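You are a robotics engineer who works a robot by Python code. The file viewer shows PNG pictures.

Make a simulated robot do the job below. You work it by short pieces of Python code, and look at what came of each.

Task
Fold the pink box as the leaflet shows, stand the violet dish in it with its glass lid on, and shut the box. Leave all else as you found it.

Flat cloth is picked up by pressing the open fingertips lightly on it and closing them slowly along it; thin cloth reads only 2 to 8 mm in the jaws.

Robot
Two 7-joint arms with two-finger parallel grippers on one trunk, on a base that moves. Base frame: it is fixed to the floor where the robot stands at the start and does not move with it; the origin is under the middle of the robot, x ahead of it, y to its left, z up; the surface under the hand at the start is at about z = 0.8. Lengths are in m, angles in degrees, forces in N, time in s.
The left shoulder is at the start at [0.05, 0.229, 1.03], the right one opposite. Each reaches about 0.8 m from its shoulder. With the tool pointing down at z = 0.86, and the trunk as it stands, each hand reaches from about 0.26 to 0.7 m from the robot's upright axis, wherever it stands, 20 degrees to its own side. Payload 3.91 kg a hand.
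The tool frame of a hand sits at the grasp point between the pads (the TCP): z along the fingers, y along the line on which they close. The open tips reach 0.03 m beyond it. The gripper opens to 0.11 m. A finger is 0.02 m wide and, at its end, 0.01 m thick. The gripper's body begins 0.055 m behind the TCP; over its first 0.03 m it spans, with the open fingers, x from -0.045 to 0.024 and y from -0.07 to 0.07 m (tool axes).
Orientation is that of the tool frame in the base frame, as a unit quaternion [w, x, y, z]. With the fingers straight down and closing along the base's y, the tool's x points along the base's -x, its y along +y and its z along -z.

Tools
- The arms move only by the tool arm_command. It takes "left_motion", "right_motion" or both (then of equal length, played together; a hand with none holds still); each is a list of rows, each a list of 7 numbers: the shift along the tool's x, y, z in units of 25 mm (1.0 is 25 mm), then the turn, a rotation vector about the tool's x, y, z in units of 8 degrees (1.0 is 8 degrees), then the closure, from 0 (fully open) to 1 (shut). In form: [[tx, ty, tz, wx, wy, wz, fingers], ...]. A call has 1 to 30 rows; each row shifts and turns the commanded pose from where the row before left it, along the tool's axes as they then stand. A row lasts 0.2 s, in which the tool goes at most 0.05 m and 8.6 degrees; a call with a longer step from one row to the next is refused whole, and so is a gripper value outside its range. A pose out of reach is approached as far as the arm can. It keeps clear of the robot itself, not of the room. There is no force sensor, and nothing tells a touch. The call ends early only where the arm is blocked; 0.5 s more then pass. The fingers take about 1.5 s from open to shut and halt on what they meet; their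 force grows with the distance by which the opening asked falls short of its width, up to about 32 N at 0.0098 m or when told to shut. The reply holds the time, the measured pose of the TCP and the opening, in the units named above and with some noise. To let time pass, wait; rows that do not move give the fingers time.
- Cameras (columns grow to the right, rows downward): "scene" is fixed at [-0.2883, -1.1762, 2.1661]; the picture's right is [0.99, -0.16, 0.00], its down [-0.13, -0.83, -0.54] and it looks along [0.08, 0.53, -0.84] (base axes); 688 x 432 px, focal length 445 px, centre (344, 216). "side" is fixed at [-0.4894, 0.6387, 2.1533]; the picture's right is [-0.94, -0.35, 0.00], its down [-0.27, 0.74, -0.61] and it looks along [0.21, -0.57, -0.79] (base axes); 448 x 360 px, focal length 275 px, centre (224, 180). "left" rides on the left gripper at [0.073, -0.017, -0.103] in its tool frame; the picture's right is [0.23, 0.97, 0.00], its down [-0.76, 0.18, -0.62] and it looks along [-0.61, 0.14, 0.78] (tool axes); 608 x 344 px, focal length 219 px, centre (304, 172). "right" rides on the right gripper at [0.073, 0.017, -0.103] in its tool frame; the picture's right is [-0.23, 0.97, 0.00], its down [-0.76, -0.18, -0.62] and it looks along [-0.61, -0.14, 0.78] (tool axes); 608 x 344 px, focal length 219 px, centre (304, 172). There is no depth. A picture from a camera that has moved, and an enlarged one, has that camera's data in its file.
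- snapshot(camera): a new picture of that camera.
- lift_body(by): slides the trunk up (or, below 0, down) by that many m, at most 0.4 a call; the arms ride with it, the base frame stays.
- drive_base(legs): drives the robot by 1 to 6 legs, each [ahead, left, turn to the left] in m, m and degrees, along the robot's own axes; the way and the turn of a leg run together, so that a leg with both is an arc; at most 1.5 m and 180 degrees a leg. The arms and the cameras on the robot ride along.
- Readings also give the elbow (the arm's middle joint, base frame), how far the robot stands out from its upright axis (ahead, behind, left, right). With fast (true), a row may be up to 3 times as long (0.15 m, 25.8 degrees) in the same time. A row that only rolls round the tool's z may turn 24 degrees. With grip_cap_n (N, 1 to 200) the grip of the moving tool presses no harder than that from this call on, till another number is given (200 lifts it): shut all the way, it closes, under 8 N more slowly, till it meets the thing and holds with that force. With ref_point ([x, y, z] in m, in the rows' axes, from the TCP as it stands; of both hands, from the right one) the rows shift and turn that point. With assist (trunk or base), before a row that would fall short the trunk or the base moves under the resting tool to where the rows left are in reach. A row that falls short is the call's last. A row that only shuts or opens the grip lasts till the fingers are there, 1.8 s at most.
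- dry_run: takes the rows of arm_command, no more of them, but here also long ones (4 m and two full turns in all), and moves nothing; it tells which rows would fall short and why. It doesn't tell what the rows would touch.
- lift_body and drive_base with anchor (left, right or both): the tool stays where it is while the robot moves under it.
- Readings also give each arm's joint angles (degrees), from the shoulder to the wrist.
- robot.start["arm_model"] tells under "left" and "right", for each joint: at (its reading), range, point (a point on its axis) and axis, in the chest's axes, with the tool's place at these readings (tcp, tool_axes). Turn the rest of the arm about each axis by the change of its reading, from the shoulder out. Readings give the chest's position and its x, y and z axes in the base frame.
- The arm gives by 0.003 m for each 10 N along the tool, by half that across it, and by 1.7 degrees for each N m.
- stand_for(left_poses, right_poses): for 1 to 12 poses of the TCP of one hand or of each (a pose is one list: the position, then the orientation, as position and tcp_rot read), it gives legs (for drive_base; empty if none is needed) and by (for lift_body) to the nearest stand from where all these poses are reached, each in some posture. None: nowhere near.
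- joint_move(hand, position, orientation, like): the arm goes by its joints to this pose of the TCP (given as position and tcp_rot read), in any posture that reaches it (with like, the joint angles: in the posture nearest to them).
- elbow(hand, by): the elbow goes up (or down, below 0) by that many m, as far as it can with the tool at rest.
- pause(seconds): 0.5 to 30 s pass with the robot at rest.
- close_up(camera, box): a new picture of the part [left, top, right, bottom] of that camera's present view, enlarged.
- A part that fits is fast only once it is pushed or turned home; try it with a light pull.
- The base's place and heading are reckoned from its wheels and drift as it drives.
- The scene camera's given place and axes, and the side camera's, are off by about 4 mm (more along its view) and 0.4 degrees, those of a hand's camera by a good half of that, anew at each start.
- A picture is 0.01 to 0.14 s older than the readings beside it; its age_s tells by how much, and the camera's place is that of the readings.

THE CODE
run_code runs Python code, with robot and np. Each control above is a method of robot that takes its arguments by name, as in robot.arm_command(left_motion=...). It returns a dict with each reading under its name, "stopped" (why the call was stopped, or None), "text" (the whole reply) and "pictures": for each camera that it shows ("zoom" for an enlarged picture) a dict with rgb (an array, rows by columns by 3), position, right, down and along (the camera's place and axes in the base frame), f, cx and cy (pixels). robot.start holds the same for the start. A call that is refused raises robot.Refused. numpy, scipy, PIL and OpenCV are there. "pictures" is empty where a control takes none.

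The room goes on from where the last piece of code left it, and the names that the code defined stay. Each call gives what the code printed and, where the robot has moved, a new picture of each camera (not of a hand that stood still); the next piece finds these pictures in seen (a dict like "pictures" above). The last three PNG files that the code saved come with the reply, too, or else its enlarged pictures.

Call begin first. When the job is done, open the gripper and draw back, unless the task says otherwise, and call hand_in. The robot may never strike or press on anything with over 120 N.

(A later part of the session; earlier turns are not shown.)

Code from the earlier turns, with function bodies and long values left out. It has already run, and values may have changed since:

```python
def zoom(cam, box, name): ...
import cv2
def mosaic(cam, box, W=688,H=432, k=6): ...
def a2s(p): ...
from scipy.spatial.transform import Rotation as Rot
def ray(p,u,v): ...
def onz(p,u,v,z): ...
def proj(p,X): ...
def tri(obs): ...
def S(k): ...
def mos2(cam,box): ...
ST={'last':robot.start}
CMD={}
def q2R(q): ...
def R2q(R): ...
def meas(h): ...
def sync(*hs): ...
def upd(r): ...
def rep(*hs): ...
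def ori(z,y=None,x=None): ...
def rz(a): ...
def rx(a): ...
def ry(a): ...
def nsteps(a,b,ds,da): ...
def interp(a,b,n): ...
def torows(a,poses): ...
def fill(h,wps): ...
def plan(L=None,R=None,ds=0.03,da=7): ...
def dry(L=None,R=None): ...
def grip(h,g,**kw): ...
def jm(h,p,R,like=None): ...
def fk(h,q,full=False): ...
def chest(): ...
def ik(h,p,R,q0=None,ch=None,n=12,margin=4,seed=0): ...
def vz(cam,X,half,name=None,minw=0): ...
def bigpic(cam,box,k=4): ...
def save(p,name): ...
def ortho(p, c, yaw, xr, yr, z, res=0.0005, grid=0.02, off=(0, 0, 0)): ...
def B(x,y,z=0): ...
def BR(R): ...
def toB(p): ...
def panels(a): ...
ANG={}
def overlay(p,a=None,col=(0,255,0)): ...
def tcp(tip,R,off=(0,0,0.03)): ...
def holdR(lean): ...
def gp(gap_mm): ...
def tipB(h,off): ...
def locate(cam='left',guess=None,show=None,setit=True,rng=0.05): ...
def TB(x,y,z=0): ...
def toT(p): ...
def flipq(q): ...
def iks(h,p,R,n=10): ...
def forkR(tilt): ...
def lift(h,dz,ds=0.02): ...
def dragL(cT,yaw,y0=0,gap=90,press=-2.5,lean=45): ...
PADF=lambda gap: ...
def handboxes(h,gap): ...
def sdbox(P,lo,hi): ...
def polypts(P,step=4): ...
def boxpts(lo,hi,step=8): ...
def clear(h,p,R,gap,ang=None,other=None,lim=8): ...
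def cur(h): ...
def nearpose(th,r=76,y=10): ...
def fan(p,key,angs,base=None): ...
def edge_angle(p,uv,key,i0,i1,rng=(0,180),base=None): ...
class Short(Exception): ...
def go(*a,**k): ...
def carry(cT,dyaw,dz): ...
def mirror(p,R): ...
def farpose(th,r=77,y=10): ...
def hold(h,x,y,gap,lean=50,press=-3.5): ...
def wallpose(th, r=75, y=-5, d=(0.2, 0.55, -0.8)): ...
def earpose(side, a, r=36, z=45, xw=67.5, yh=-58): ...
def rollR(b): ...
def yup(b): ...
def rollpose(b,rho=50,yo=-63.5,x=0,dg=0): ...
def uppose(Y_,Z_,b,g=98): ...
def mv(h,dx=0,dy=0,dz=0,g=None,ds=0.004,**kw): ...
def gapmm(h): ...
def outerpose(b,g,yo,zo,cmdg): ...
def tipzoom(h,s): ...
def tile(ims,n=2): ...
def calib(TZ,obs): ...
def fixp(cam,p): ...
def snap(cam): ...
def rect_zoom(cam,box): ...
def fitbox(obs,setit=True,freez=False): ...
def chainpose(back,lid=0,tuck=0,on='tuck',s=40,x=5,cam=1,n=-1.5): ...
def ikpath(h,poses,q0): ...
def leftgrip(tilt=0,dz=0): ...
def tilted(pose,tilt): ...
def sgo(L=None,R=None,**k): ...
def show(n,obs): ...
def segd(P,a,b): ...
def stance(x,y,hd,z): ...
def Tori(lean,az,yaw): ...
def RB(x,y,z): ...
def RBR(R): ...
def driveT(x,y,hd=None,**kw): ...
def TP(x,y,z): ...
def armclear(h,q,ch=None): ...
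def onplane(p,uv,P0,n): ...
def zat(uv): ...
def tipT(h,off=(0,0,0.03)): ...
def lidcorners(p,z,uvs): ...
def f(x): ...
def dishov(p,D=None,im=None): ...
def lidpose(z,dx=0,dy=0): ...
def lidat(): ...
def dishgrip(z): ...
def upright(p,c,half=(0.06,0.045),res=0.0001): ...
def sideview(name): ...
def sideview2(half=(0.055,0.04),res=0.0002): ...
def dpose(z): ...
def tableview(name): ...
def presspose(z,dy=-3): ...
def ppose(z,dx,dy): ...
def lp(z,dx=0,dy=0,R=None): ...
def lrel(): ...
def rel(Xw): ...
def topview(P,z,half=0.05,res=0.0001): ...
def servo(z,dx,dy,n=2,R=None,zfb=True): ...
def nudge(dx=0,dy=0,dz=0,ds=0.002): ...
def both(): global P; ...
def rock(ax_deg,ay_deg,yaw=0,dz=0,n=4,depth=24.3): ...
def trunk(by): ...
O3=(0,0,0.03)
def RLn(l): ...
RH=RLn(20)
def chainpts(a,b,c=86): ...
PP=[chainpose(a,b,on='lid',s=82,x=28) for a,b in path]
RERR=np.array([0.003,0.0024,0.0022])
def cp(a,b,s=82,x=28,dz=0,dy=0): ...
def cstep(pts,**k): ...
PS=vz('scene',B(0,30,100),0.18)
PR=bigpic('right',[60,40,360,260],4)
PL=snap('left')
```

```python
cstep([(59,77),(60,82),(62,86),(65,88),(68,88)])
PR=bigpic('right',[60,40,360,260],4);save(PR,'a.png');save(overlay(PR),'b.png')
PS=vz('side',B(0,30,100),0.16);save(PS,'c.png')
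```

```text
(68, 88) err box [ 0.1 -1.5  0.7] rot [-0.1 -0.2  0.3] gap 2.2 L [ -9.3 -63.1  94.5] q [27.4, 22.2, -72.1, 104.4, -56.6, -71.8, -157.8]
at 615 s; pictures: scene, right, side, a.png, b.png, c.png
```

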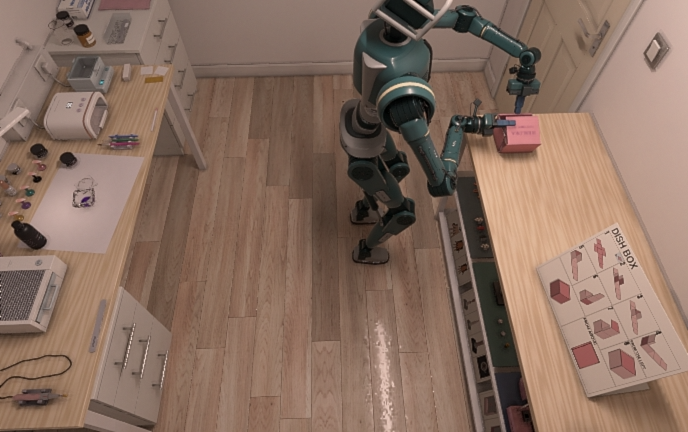

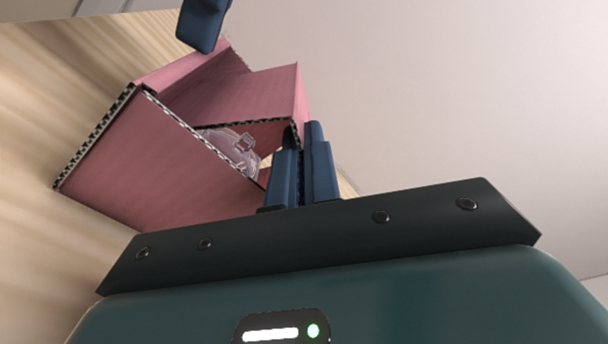

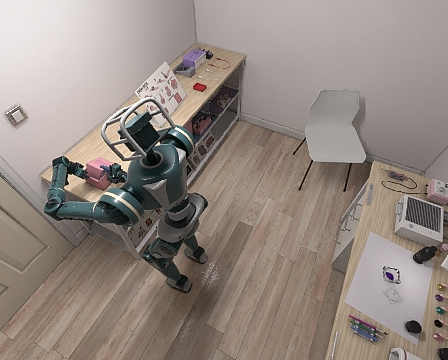

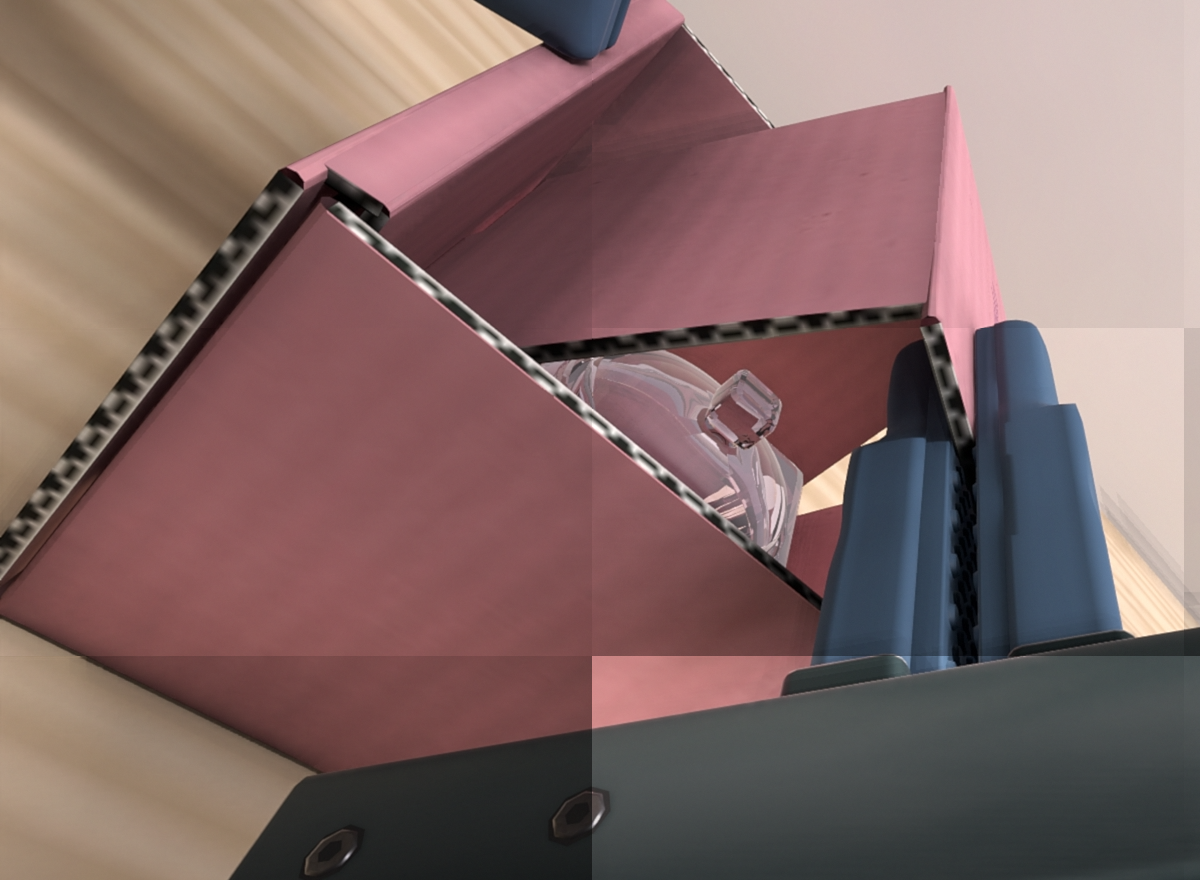

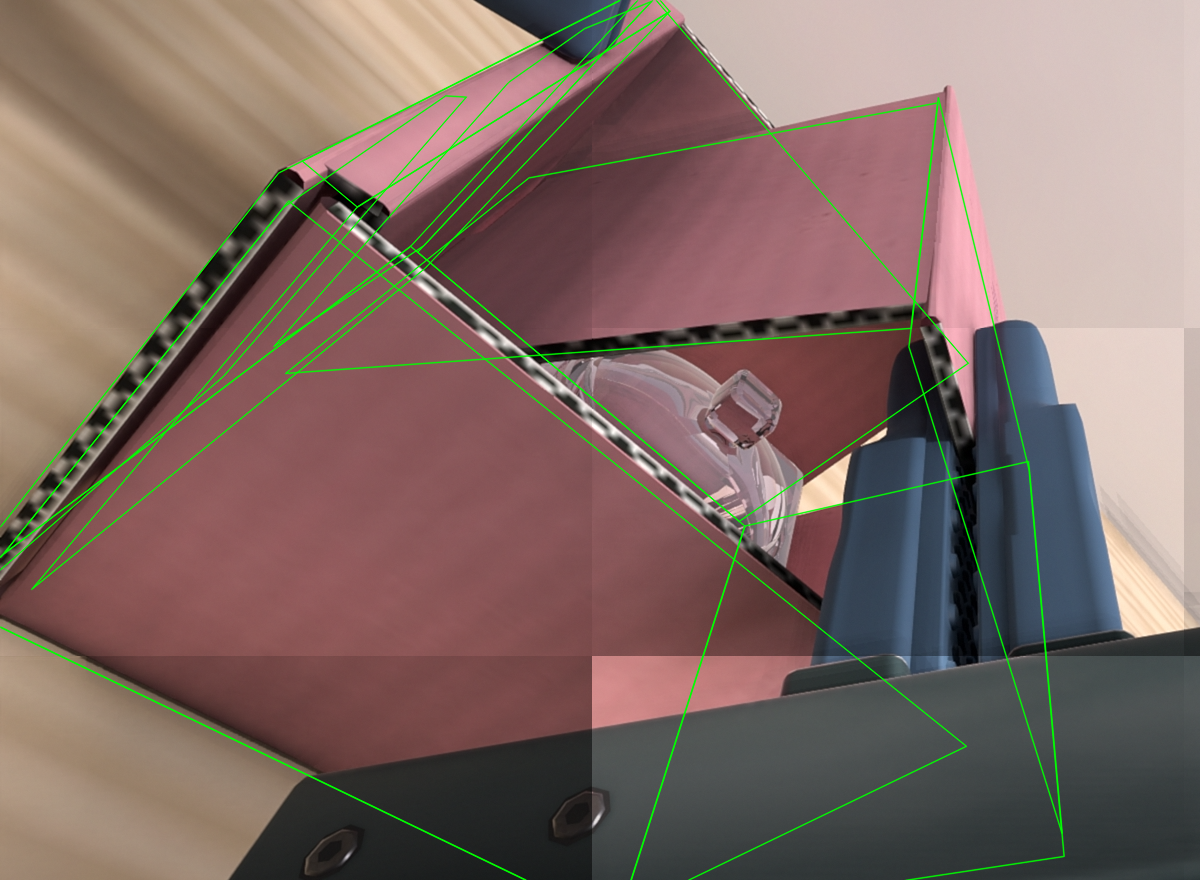

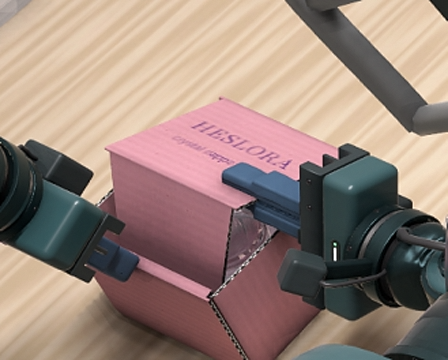

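```python
cstep([(72,86),(75,83),(78,80)]);ANG['tuck']=94
def u2(t): return np.array([np.cos(np.radians(t)),np.sin(np.radians(t))])
RP=RLn(5)
def lidpress(a,phi,s=96,n=3,x=-12):
    c=np.array([58.5,0])+96*u2(a)+s*u2(phi)+n*u2(phi-90)
    return tcp(B(x,c[0],c[1]),RP,off=(0.01,0,0.03)),RP
print(toB(lidpress(78,158)[0]+RP@[0.01,0,0.03]), clear('left',*lidpress(78,158,n=7),0,None,(*CMD['right'][:2],3)))
go(L=[(tcp(B(-10,-68,112),RH),RH)],ds=0.006)
sgo(L=[(tcp(B(-12,-62,165),RP),RP),lidpress(78,158,n=25),lidpress(78,158,n=12)],ds=0.012)
print(tipB('left',(0.01,0,0.03)))
PR=bigpic('right',[60,0,360,220],4);save(PR,'a.png')
PL=snap('left');save(cv2.resize(overlay(PL),None,fx=2,fy=2),'b.png')
```

```text
(78, 80) err box [ 1.9 -0.1  0.9] rot [-0.3 -0.6  0.2] gap 2.2 L [-10.6 -62.   93.3] q [28.0, 19.2, -72.7, 103.0, -56.7, -73.3, -161.1]
[-12.   -9.4 132.6] ['lid:fp0=7']
[-12.1  -4.9 137.6]
at 620 s; pictures: scene, right, left, side, a.png, b.png
```

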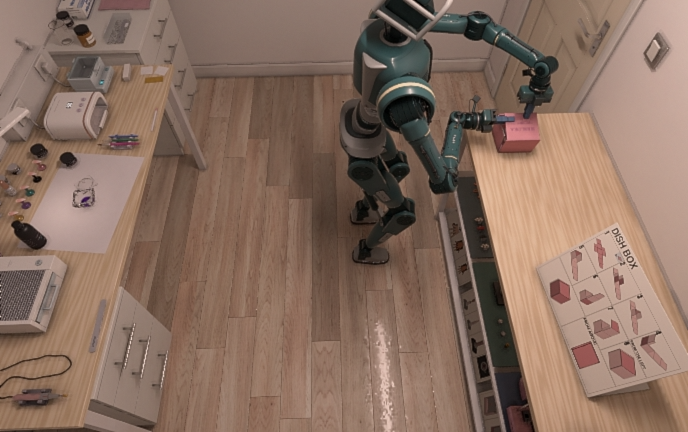

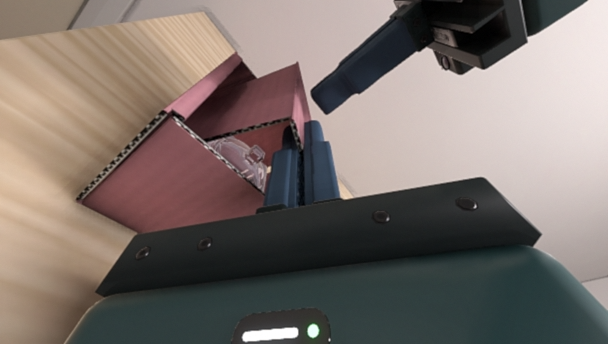

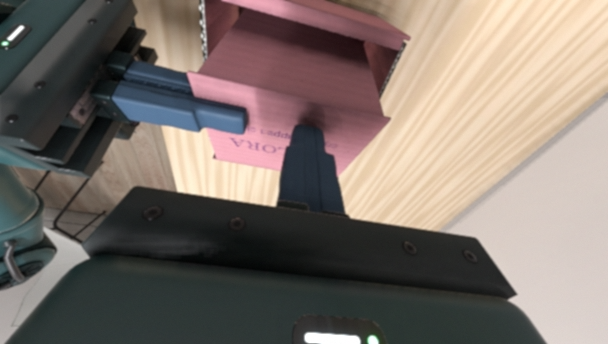

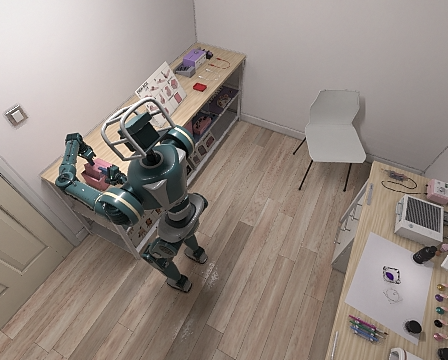

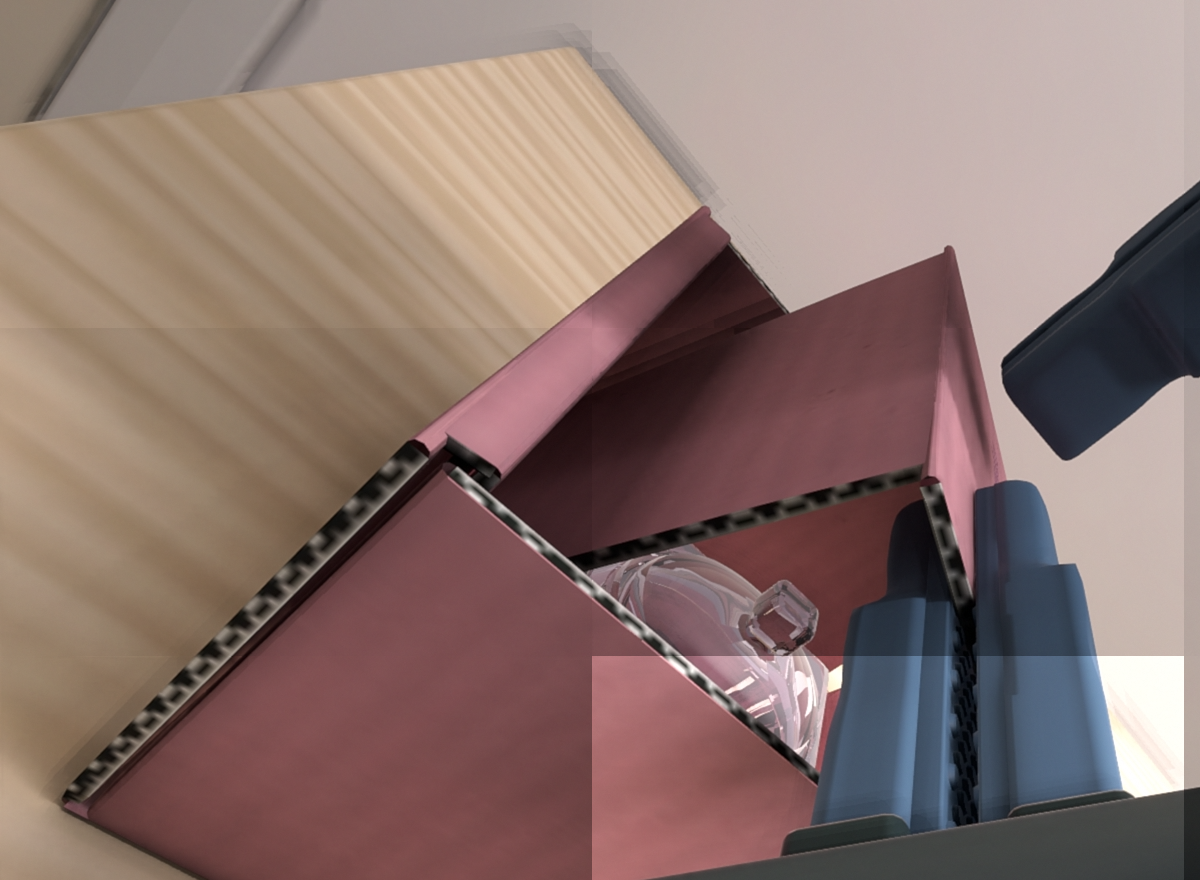

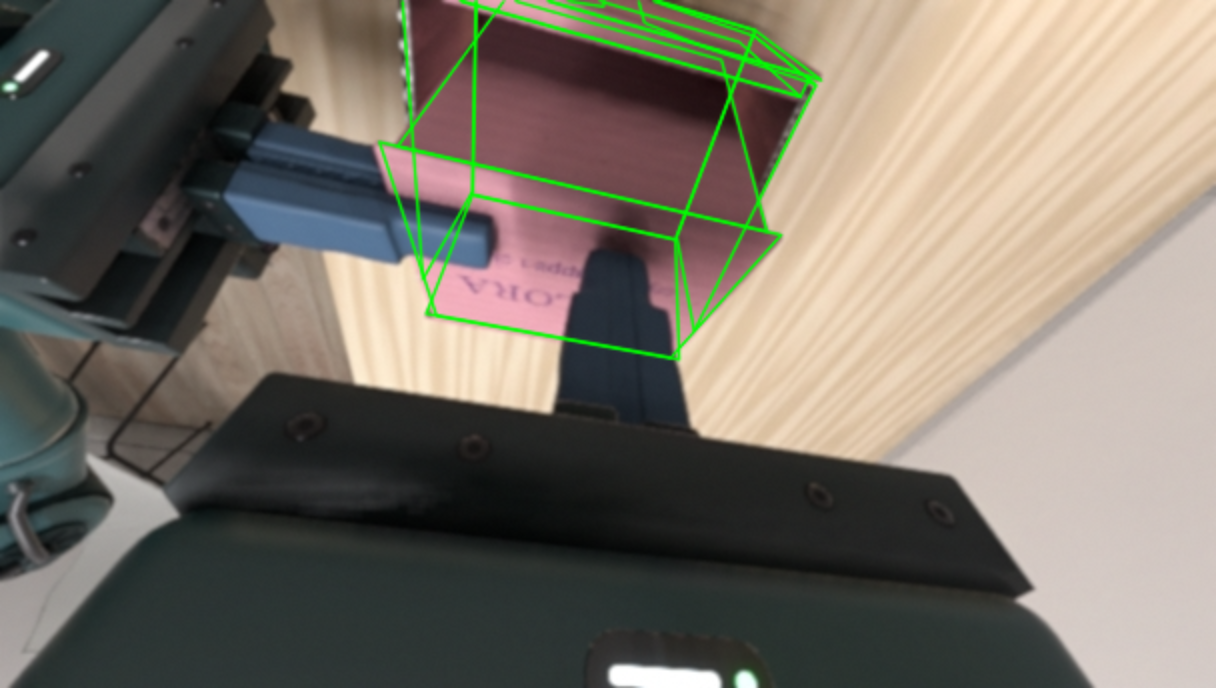

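```python
go(L=[lidpress(78,158,s=98,n=7)],ds=0.003);print(tipB('left',(0.01,0,0.03)))
grip('right',gp(11));robot.pause(seconds=0.5)
PR=bigpic('right',[60,0,360,220],4);save(PR,'a.png')
go(R=[cp(78,80,x=60)],ds=0.008);go(R=[cp(78,80,x=105)],ds=0.012)
PR=bigpic('right',[100,0,400,220],4);save(overlay(PR),'b.png')
PL=snap('left');save(cv2.resize(overlay(PL),None,fx=2,fy=2),'c.png')
```

```text
[-13.   -8.5 132.8]
at 624 s; pictures: scene, right, left, side, a.png, b.png, c.png
```

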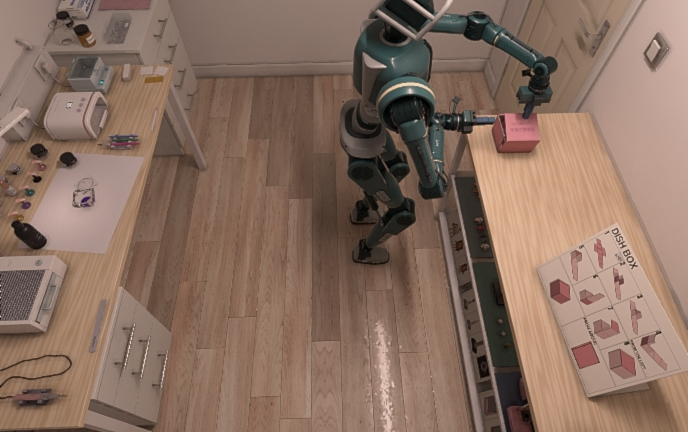

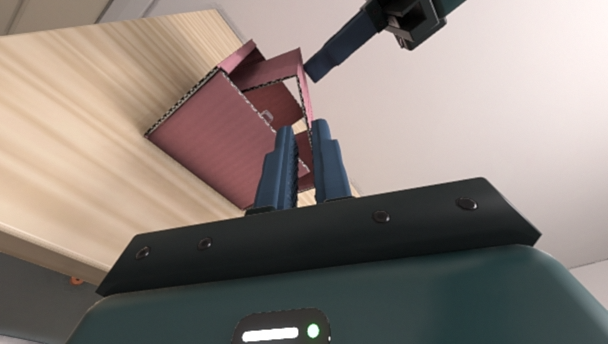

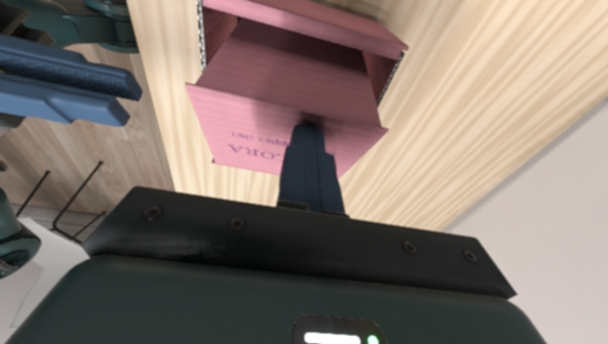

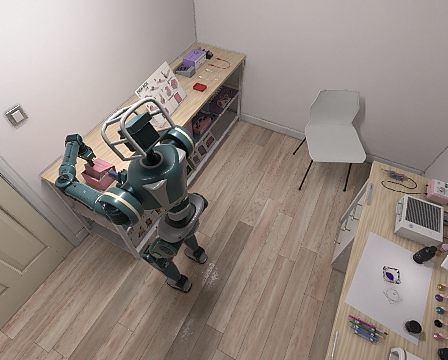

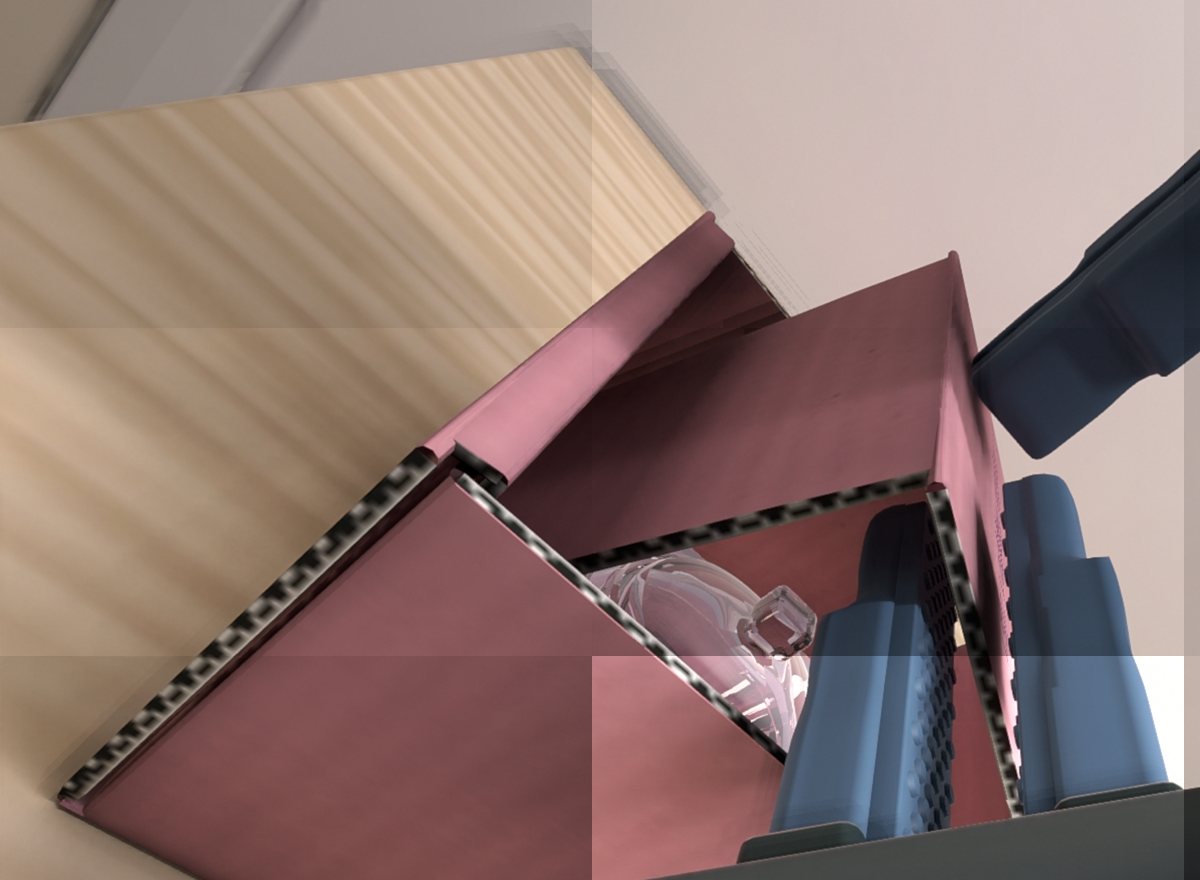

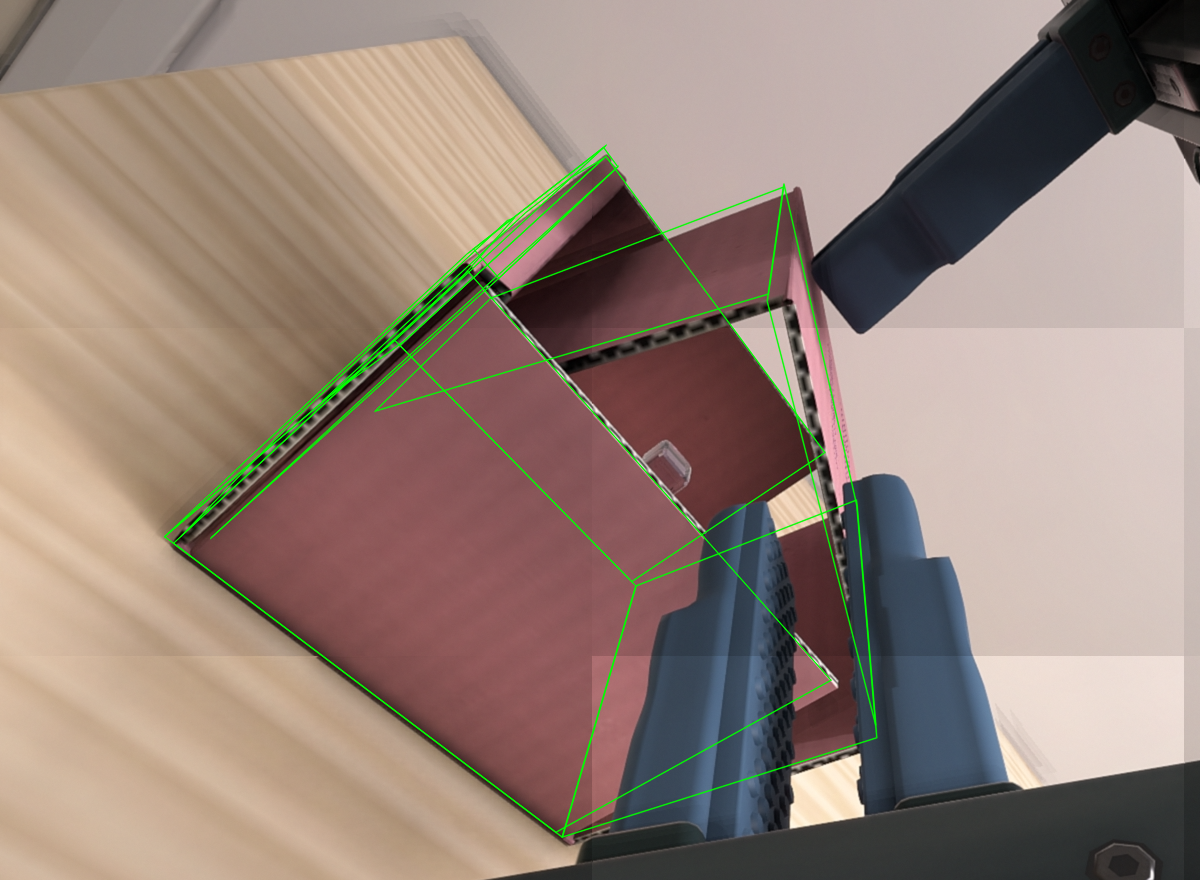

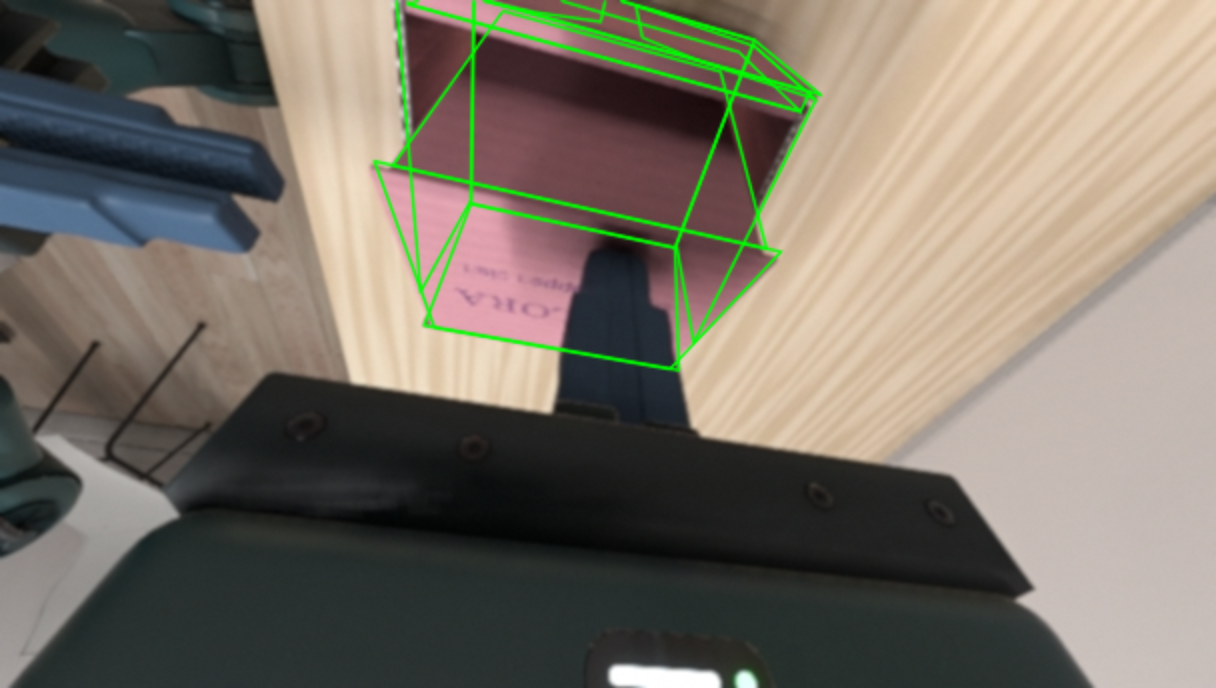

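```python
go(R=[cp(85,85,s=60,x=125)+(0,)],ds=0.02)
W=[lidpress(a,f,s=98,n=7) for a,f in ((80,161),(82,164),(84,168),(86,171),(88,174))]
go(L=W,ds=0.003);print(tipB('left',(0.01,0,0.03)))
ANG.update(back=88,lid=86,tuck=94)
PR=bigpic('right',[120,0,420,220],4);save(PR,'a.png');save(overlay(PR),'b.png')
PL=bigpic('left',[130,0,500,230],3);save(PL,'c.png')
```

```text
[-11.6 -35.2 111.3]
at 629 s; pictures: scene, right, left, side, a.png, b.png, c.png
```

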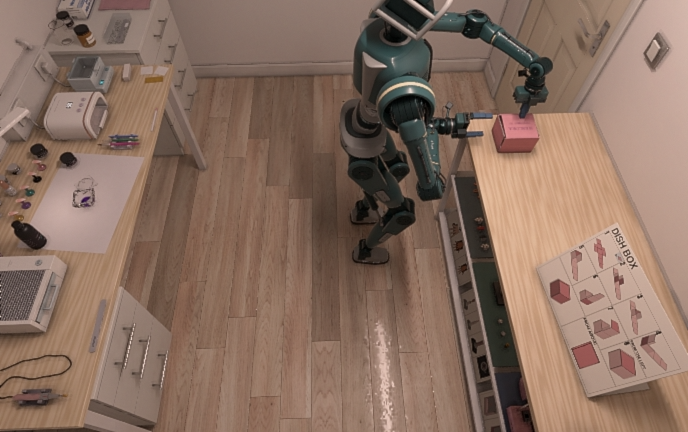

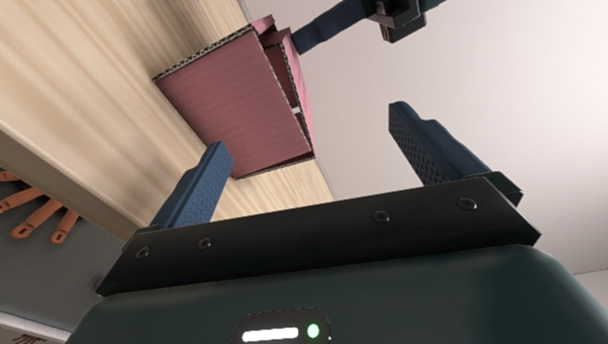

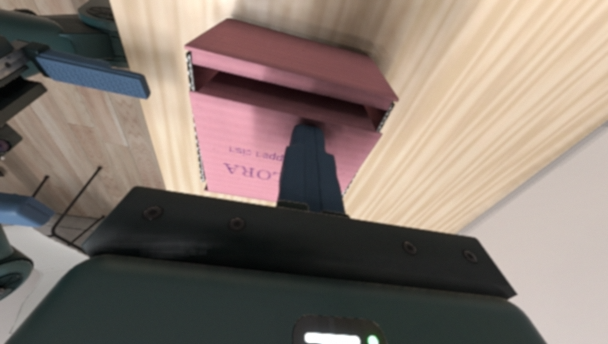

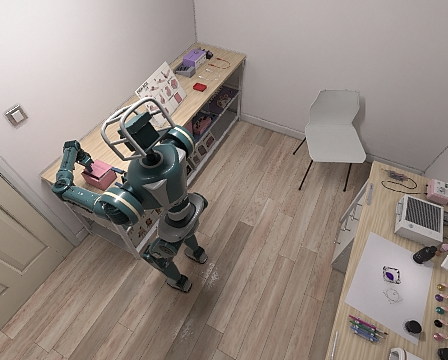

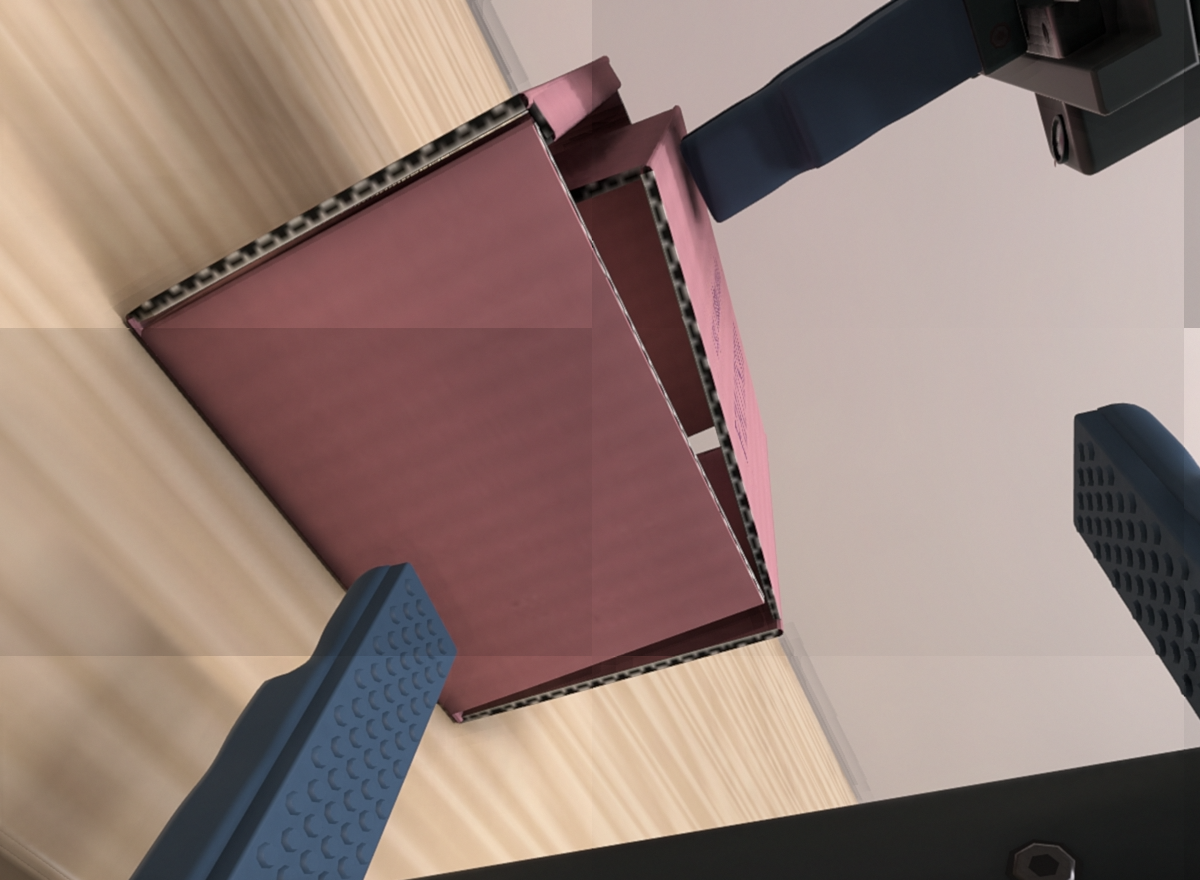

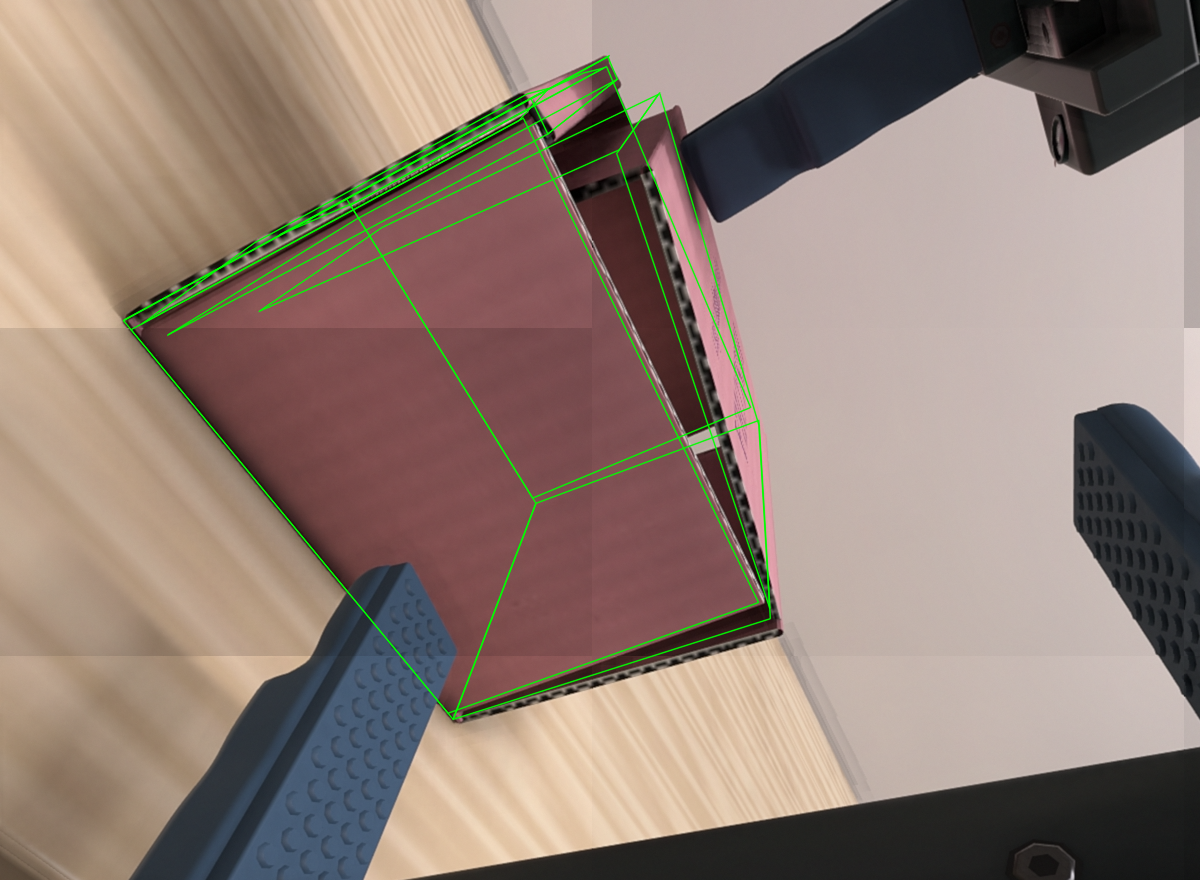

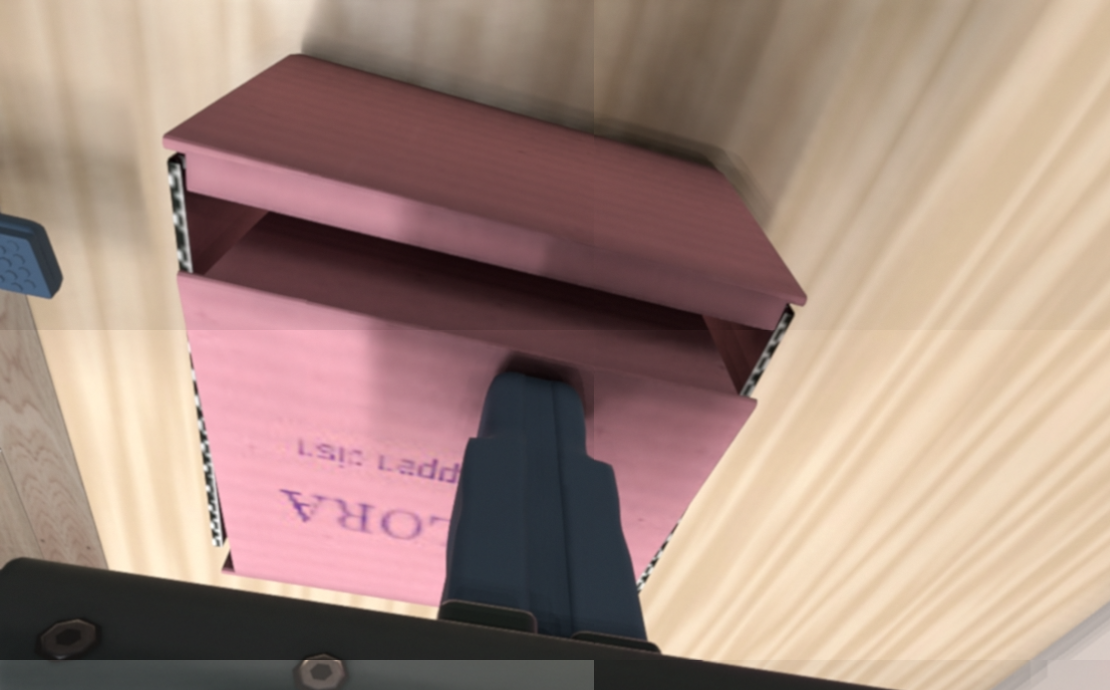

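```python
EP=(0.01,0,0.03)
mv('left',0,-3.5,-3,ds=0.002);print(tipB('left',EP))
mv('left',0,-2.5,-3,ds=0.002);print(tipB('left',EP))
mv('left',0,-1,-2.5,ds=0.002);print(tipB('left',EP),toB(CMD['left'][0]+RP@EP))
ANG.update(back=89,lid=89,tuck=91)
PR=bigpic('right',[120,0,420,220],4);save(PR,'a.png')
PL=bigpic('left',[130,0,500,230],3);save(PL,'c.png')
```

```text
[-10.6 -37.3 107.3]
[-11.6 -41.5 104.5]
[-11.3 -41.9 101.8] [-12.  -41.9 104.6]
at 631 s; pictures: scene, left, side, a.png, c.png
```

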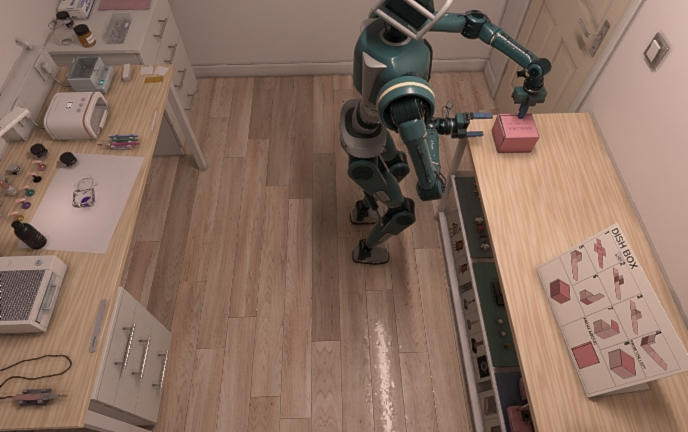

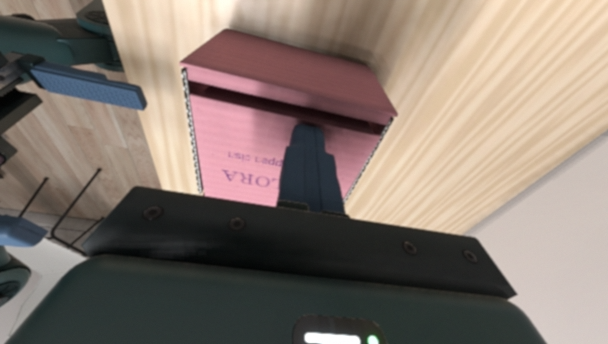

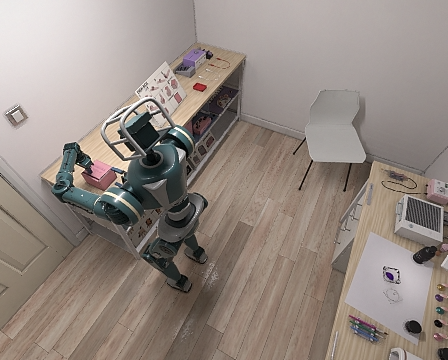

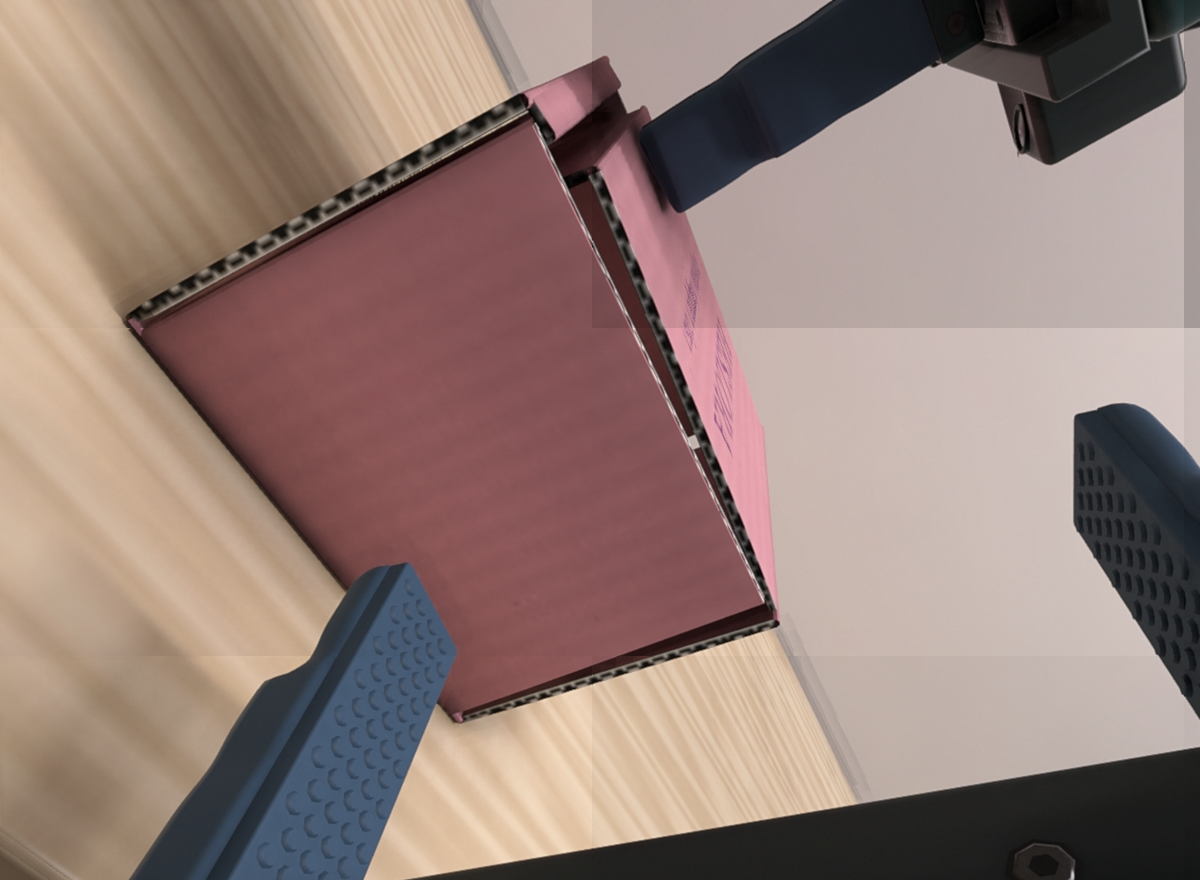

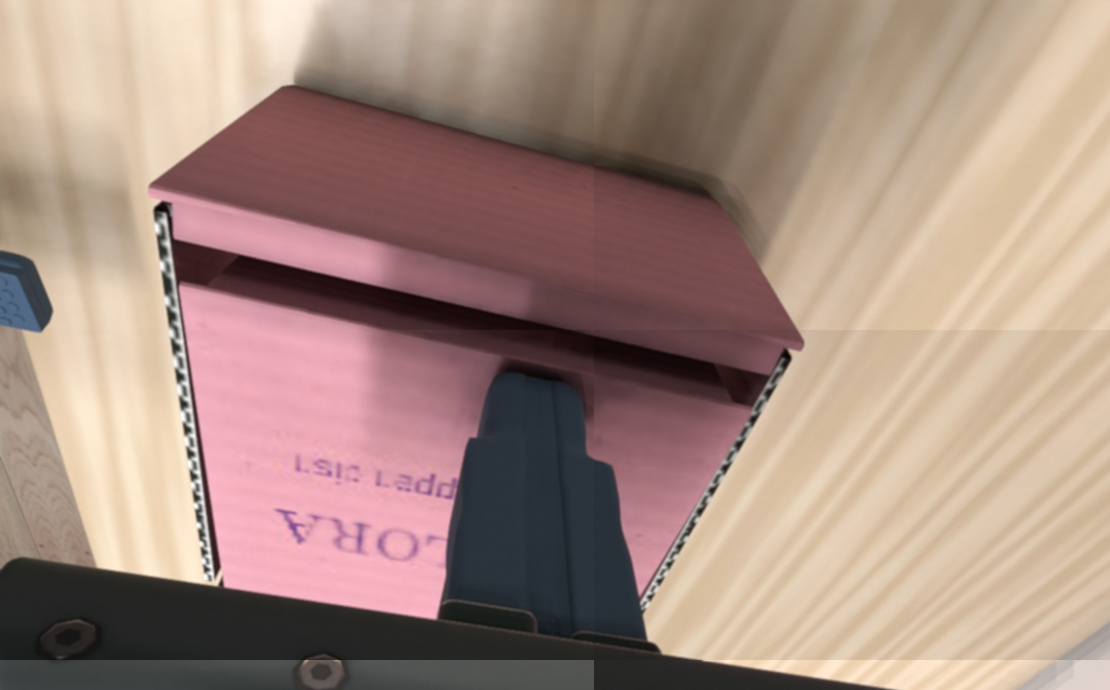

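```python
for i in range(4):
    mv('left',0,0.3,-2,ds=0.002);print(tipB('left',EP),toB(CMD['left'][0]+RP@EP))
PR=bigpic('right',[120,0,420,220],4);save(PR,'a.png')
PL=bigpic('left',[130,0,500,230],3);save(PL,'c.png')
```

```text
[-12.3 -41.4 100.4] [-12.  -41.6 102.6]
[-11.8 -40.1  99.4] [-12.  -41.3 100.6]
[-12.2 -40.7  95.7] [-12.  -41.   98.6]
[-11.2 -40.3  95.5] [-12.  -40.7  96.6]
at 633 s; pictures: scene, left, side, a.png, c.png
```

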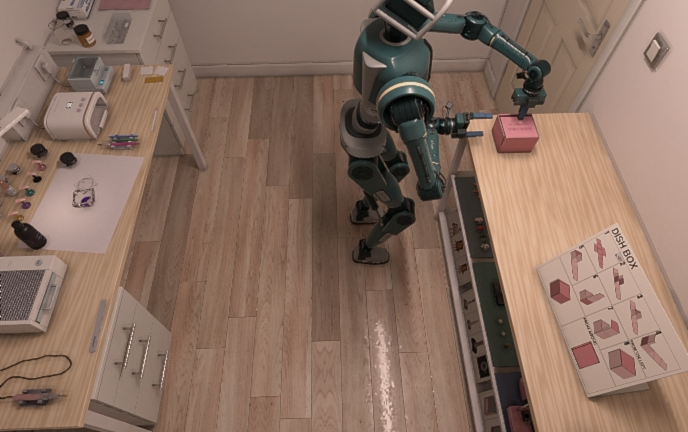

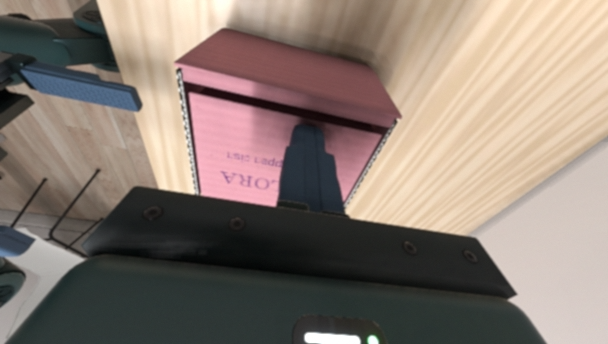

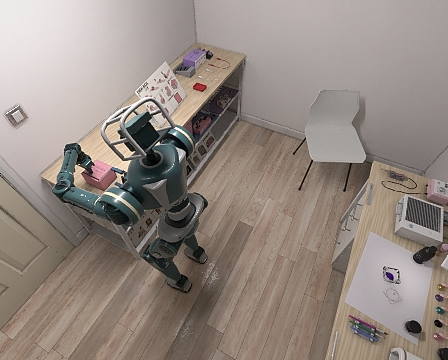

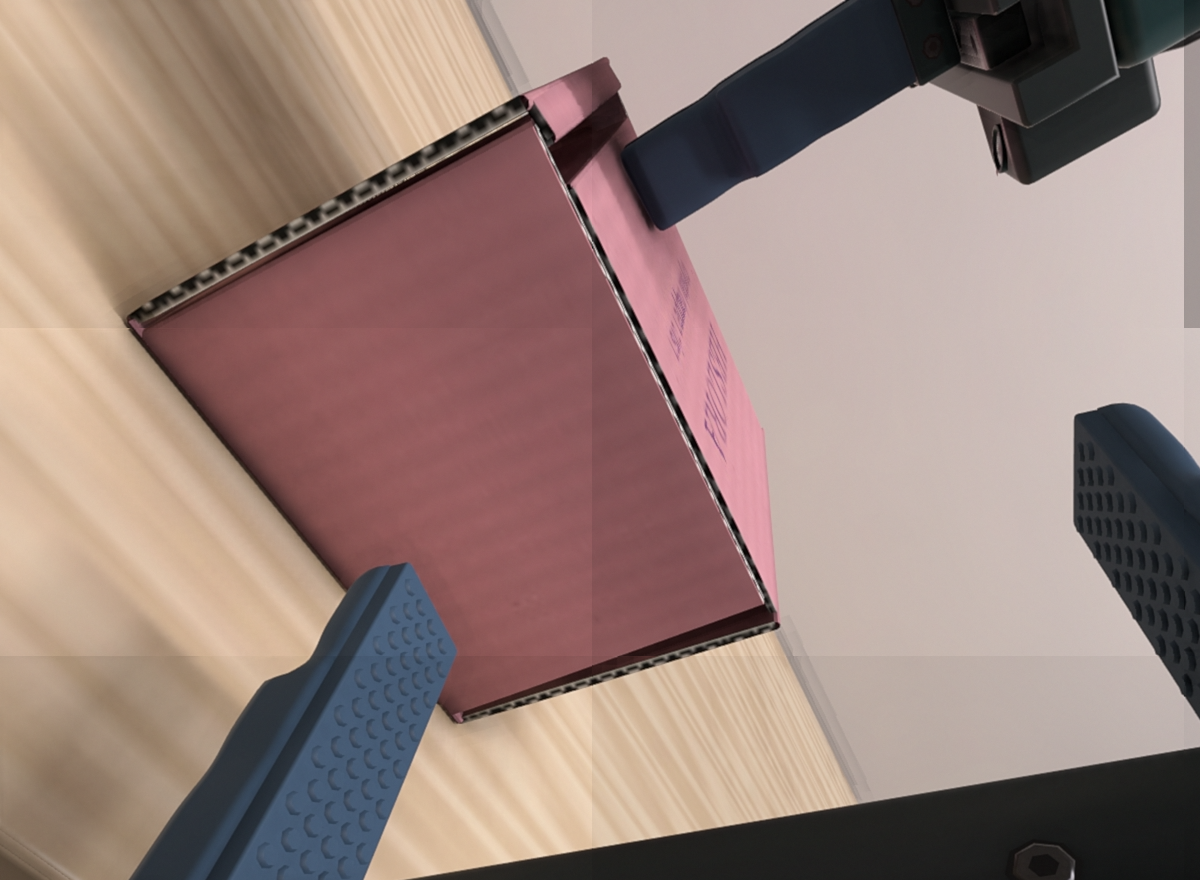

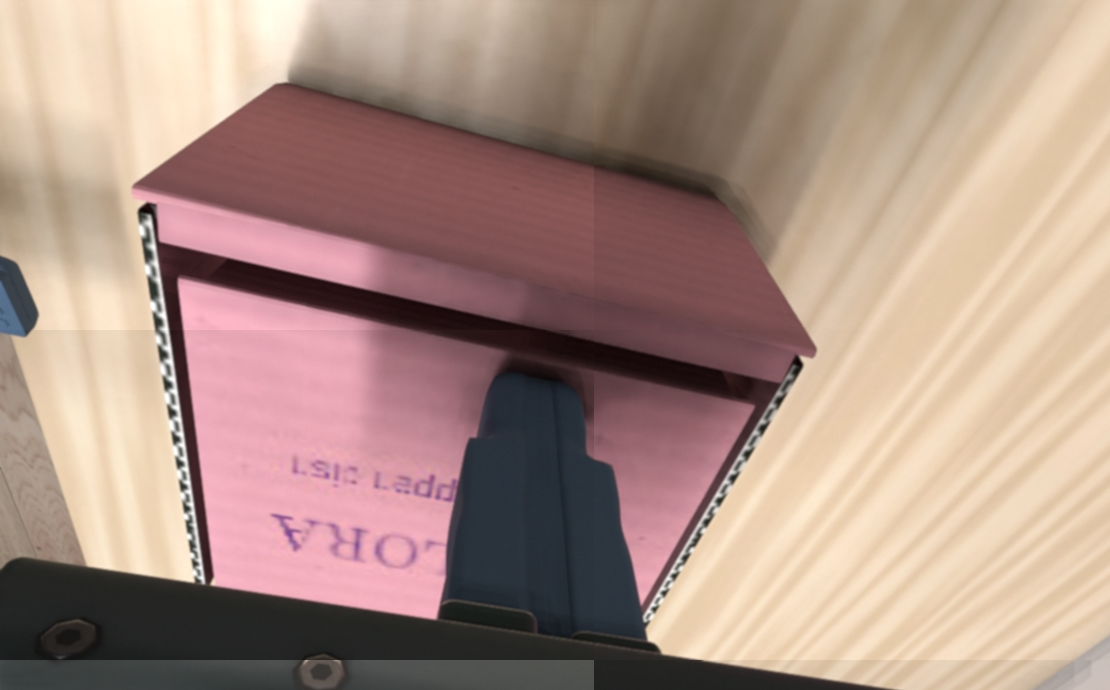

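```python
for i in range(2):
    mv('left',0,0,-2,ds=0.002);print(tipB('left',EP),toB(CMD['left'][0]+RP@EP))
for i in range(3):
    mv('left',0,-2,0,ds=0.002);print(tipB('left',EP),toB(CMD['left'][0]+RP@EP))
PR=bigpic('right',[120,0,420,220],4);save(PR,'a.png')
PL=bigpic('left',[130,0,500,230],3);save(PL,'c.png')
```

```text
[-11.2 -40.3  95.4] [-12.  -40.7  94.6]
[-11.3 -40.3  95.3] [-12.  -40.7  92.6]
[-11.1 -40.3  95.3] [-12.  -42.7  92.6]
[-11.7 -40.4  96.5] [-12.  -44.7  92.6]
[-11.3 -42.7  96.1] [-12.  -46.7  92.6]
at 635 s; pictures: scene, left, side, a.png, c.png
```

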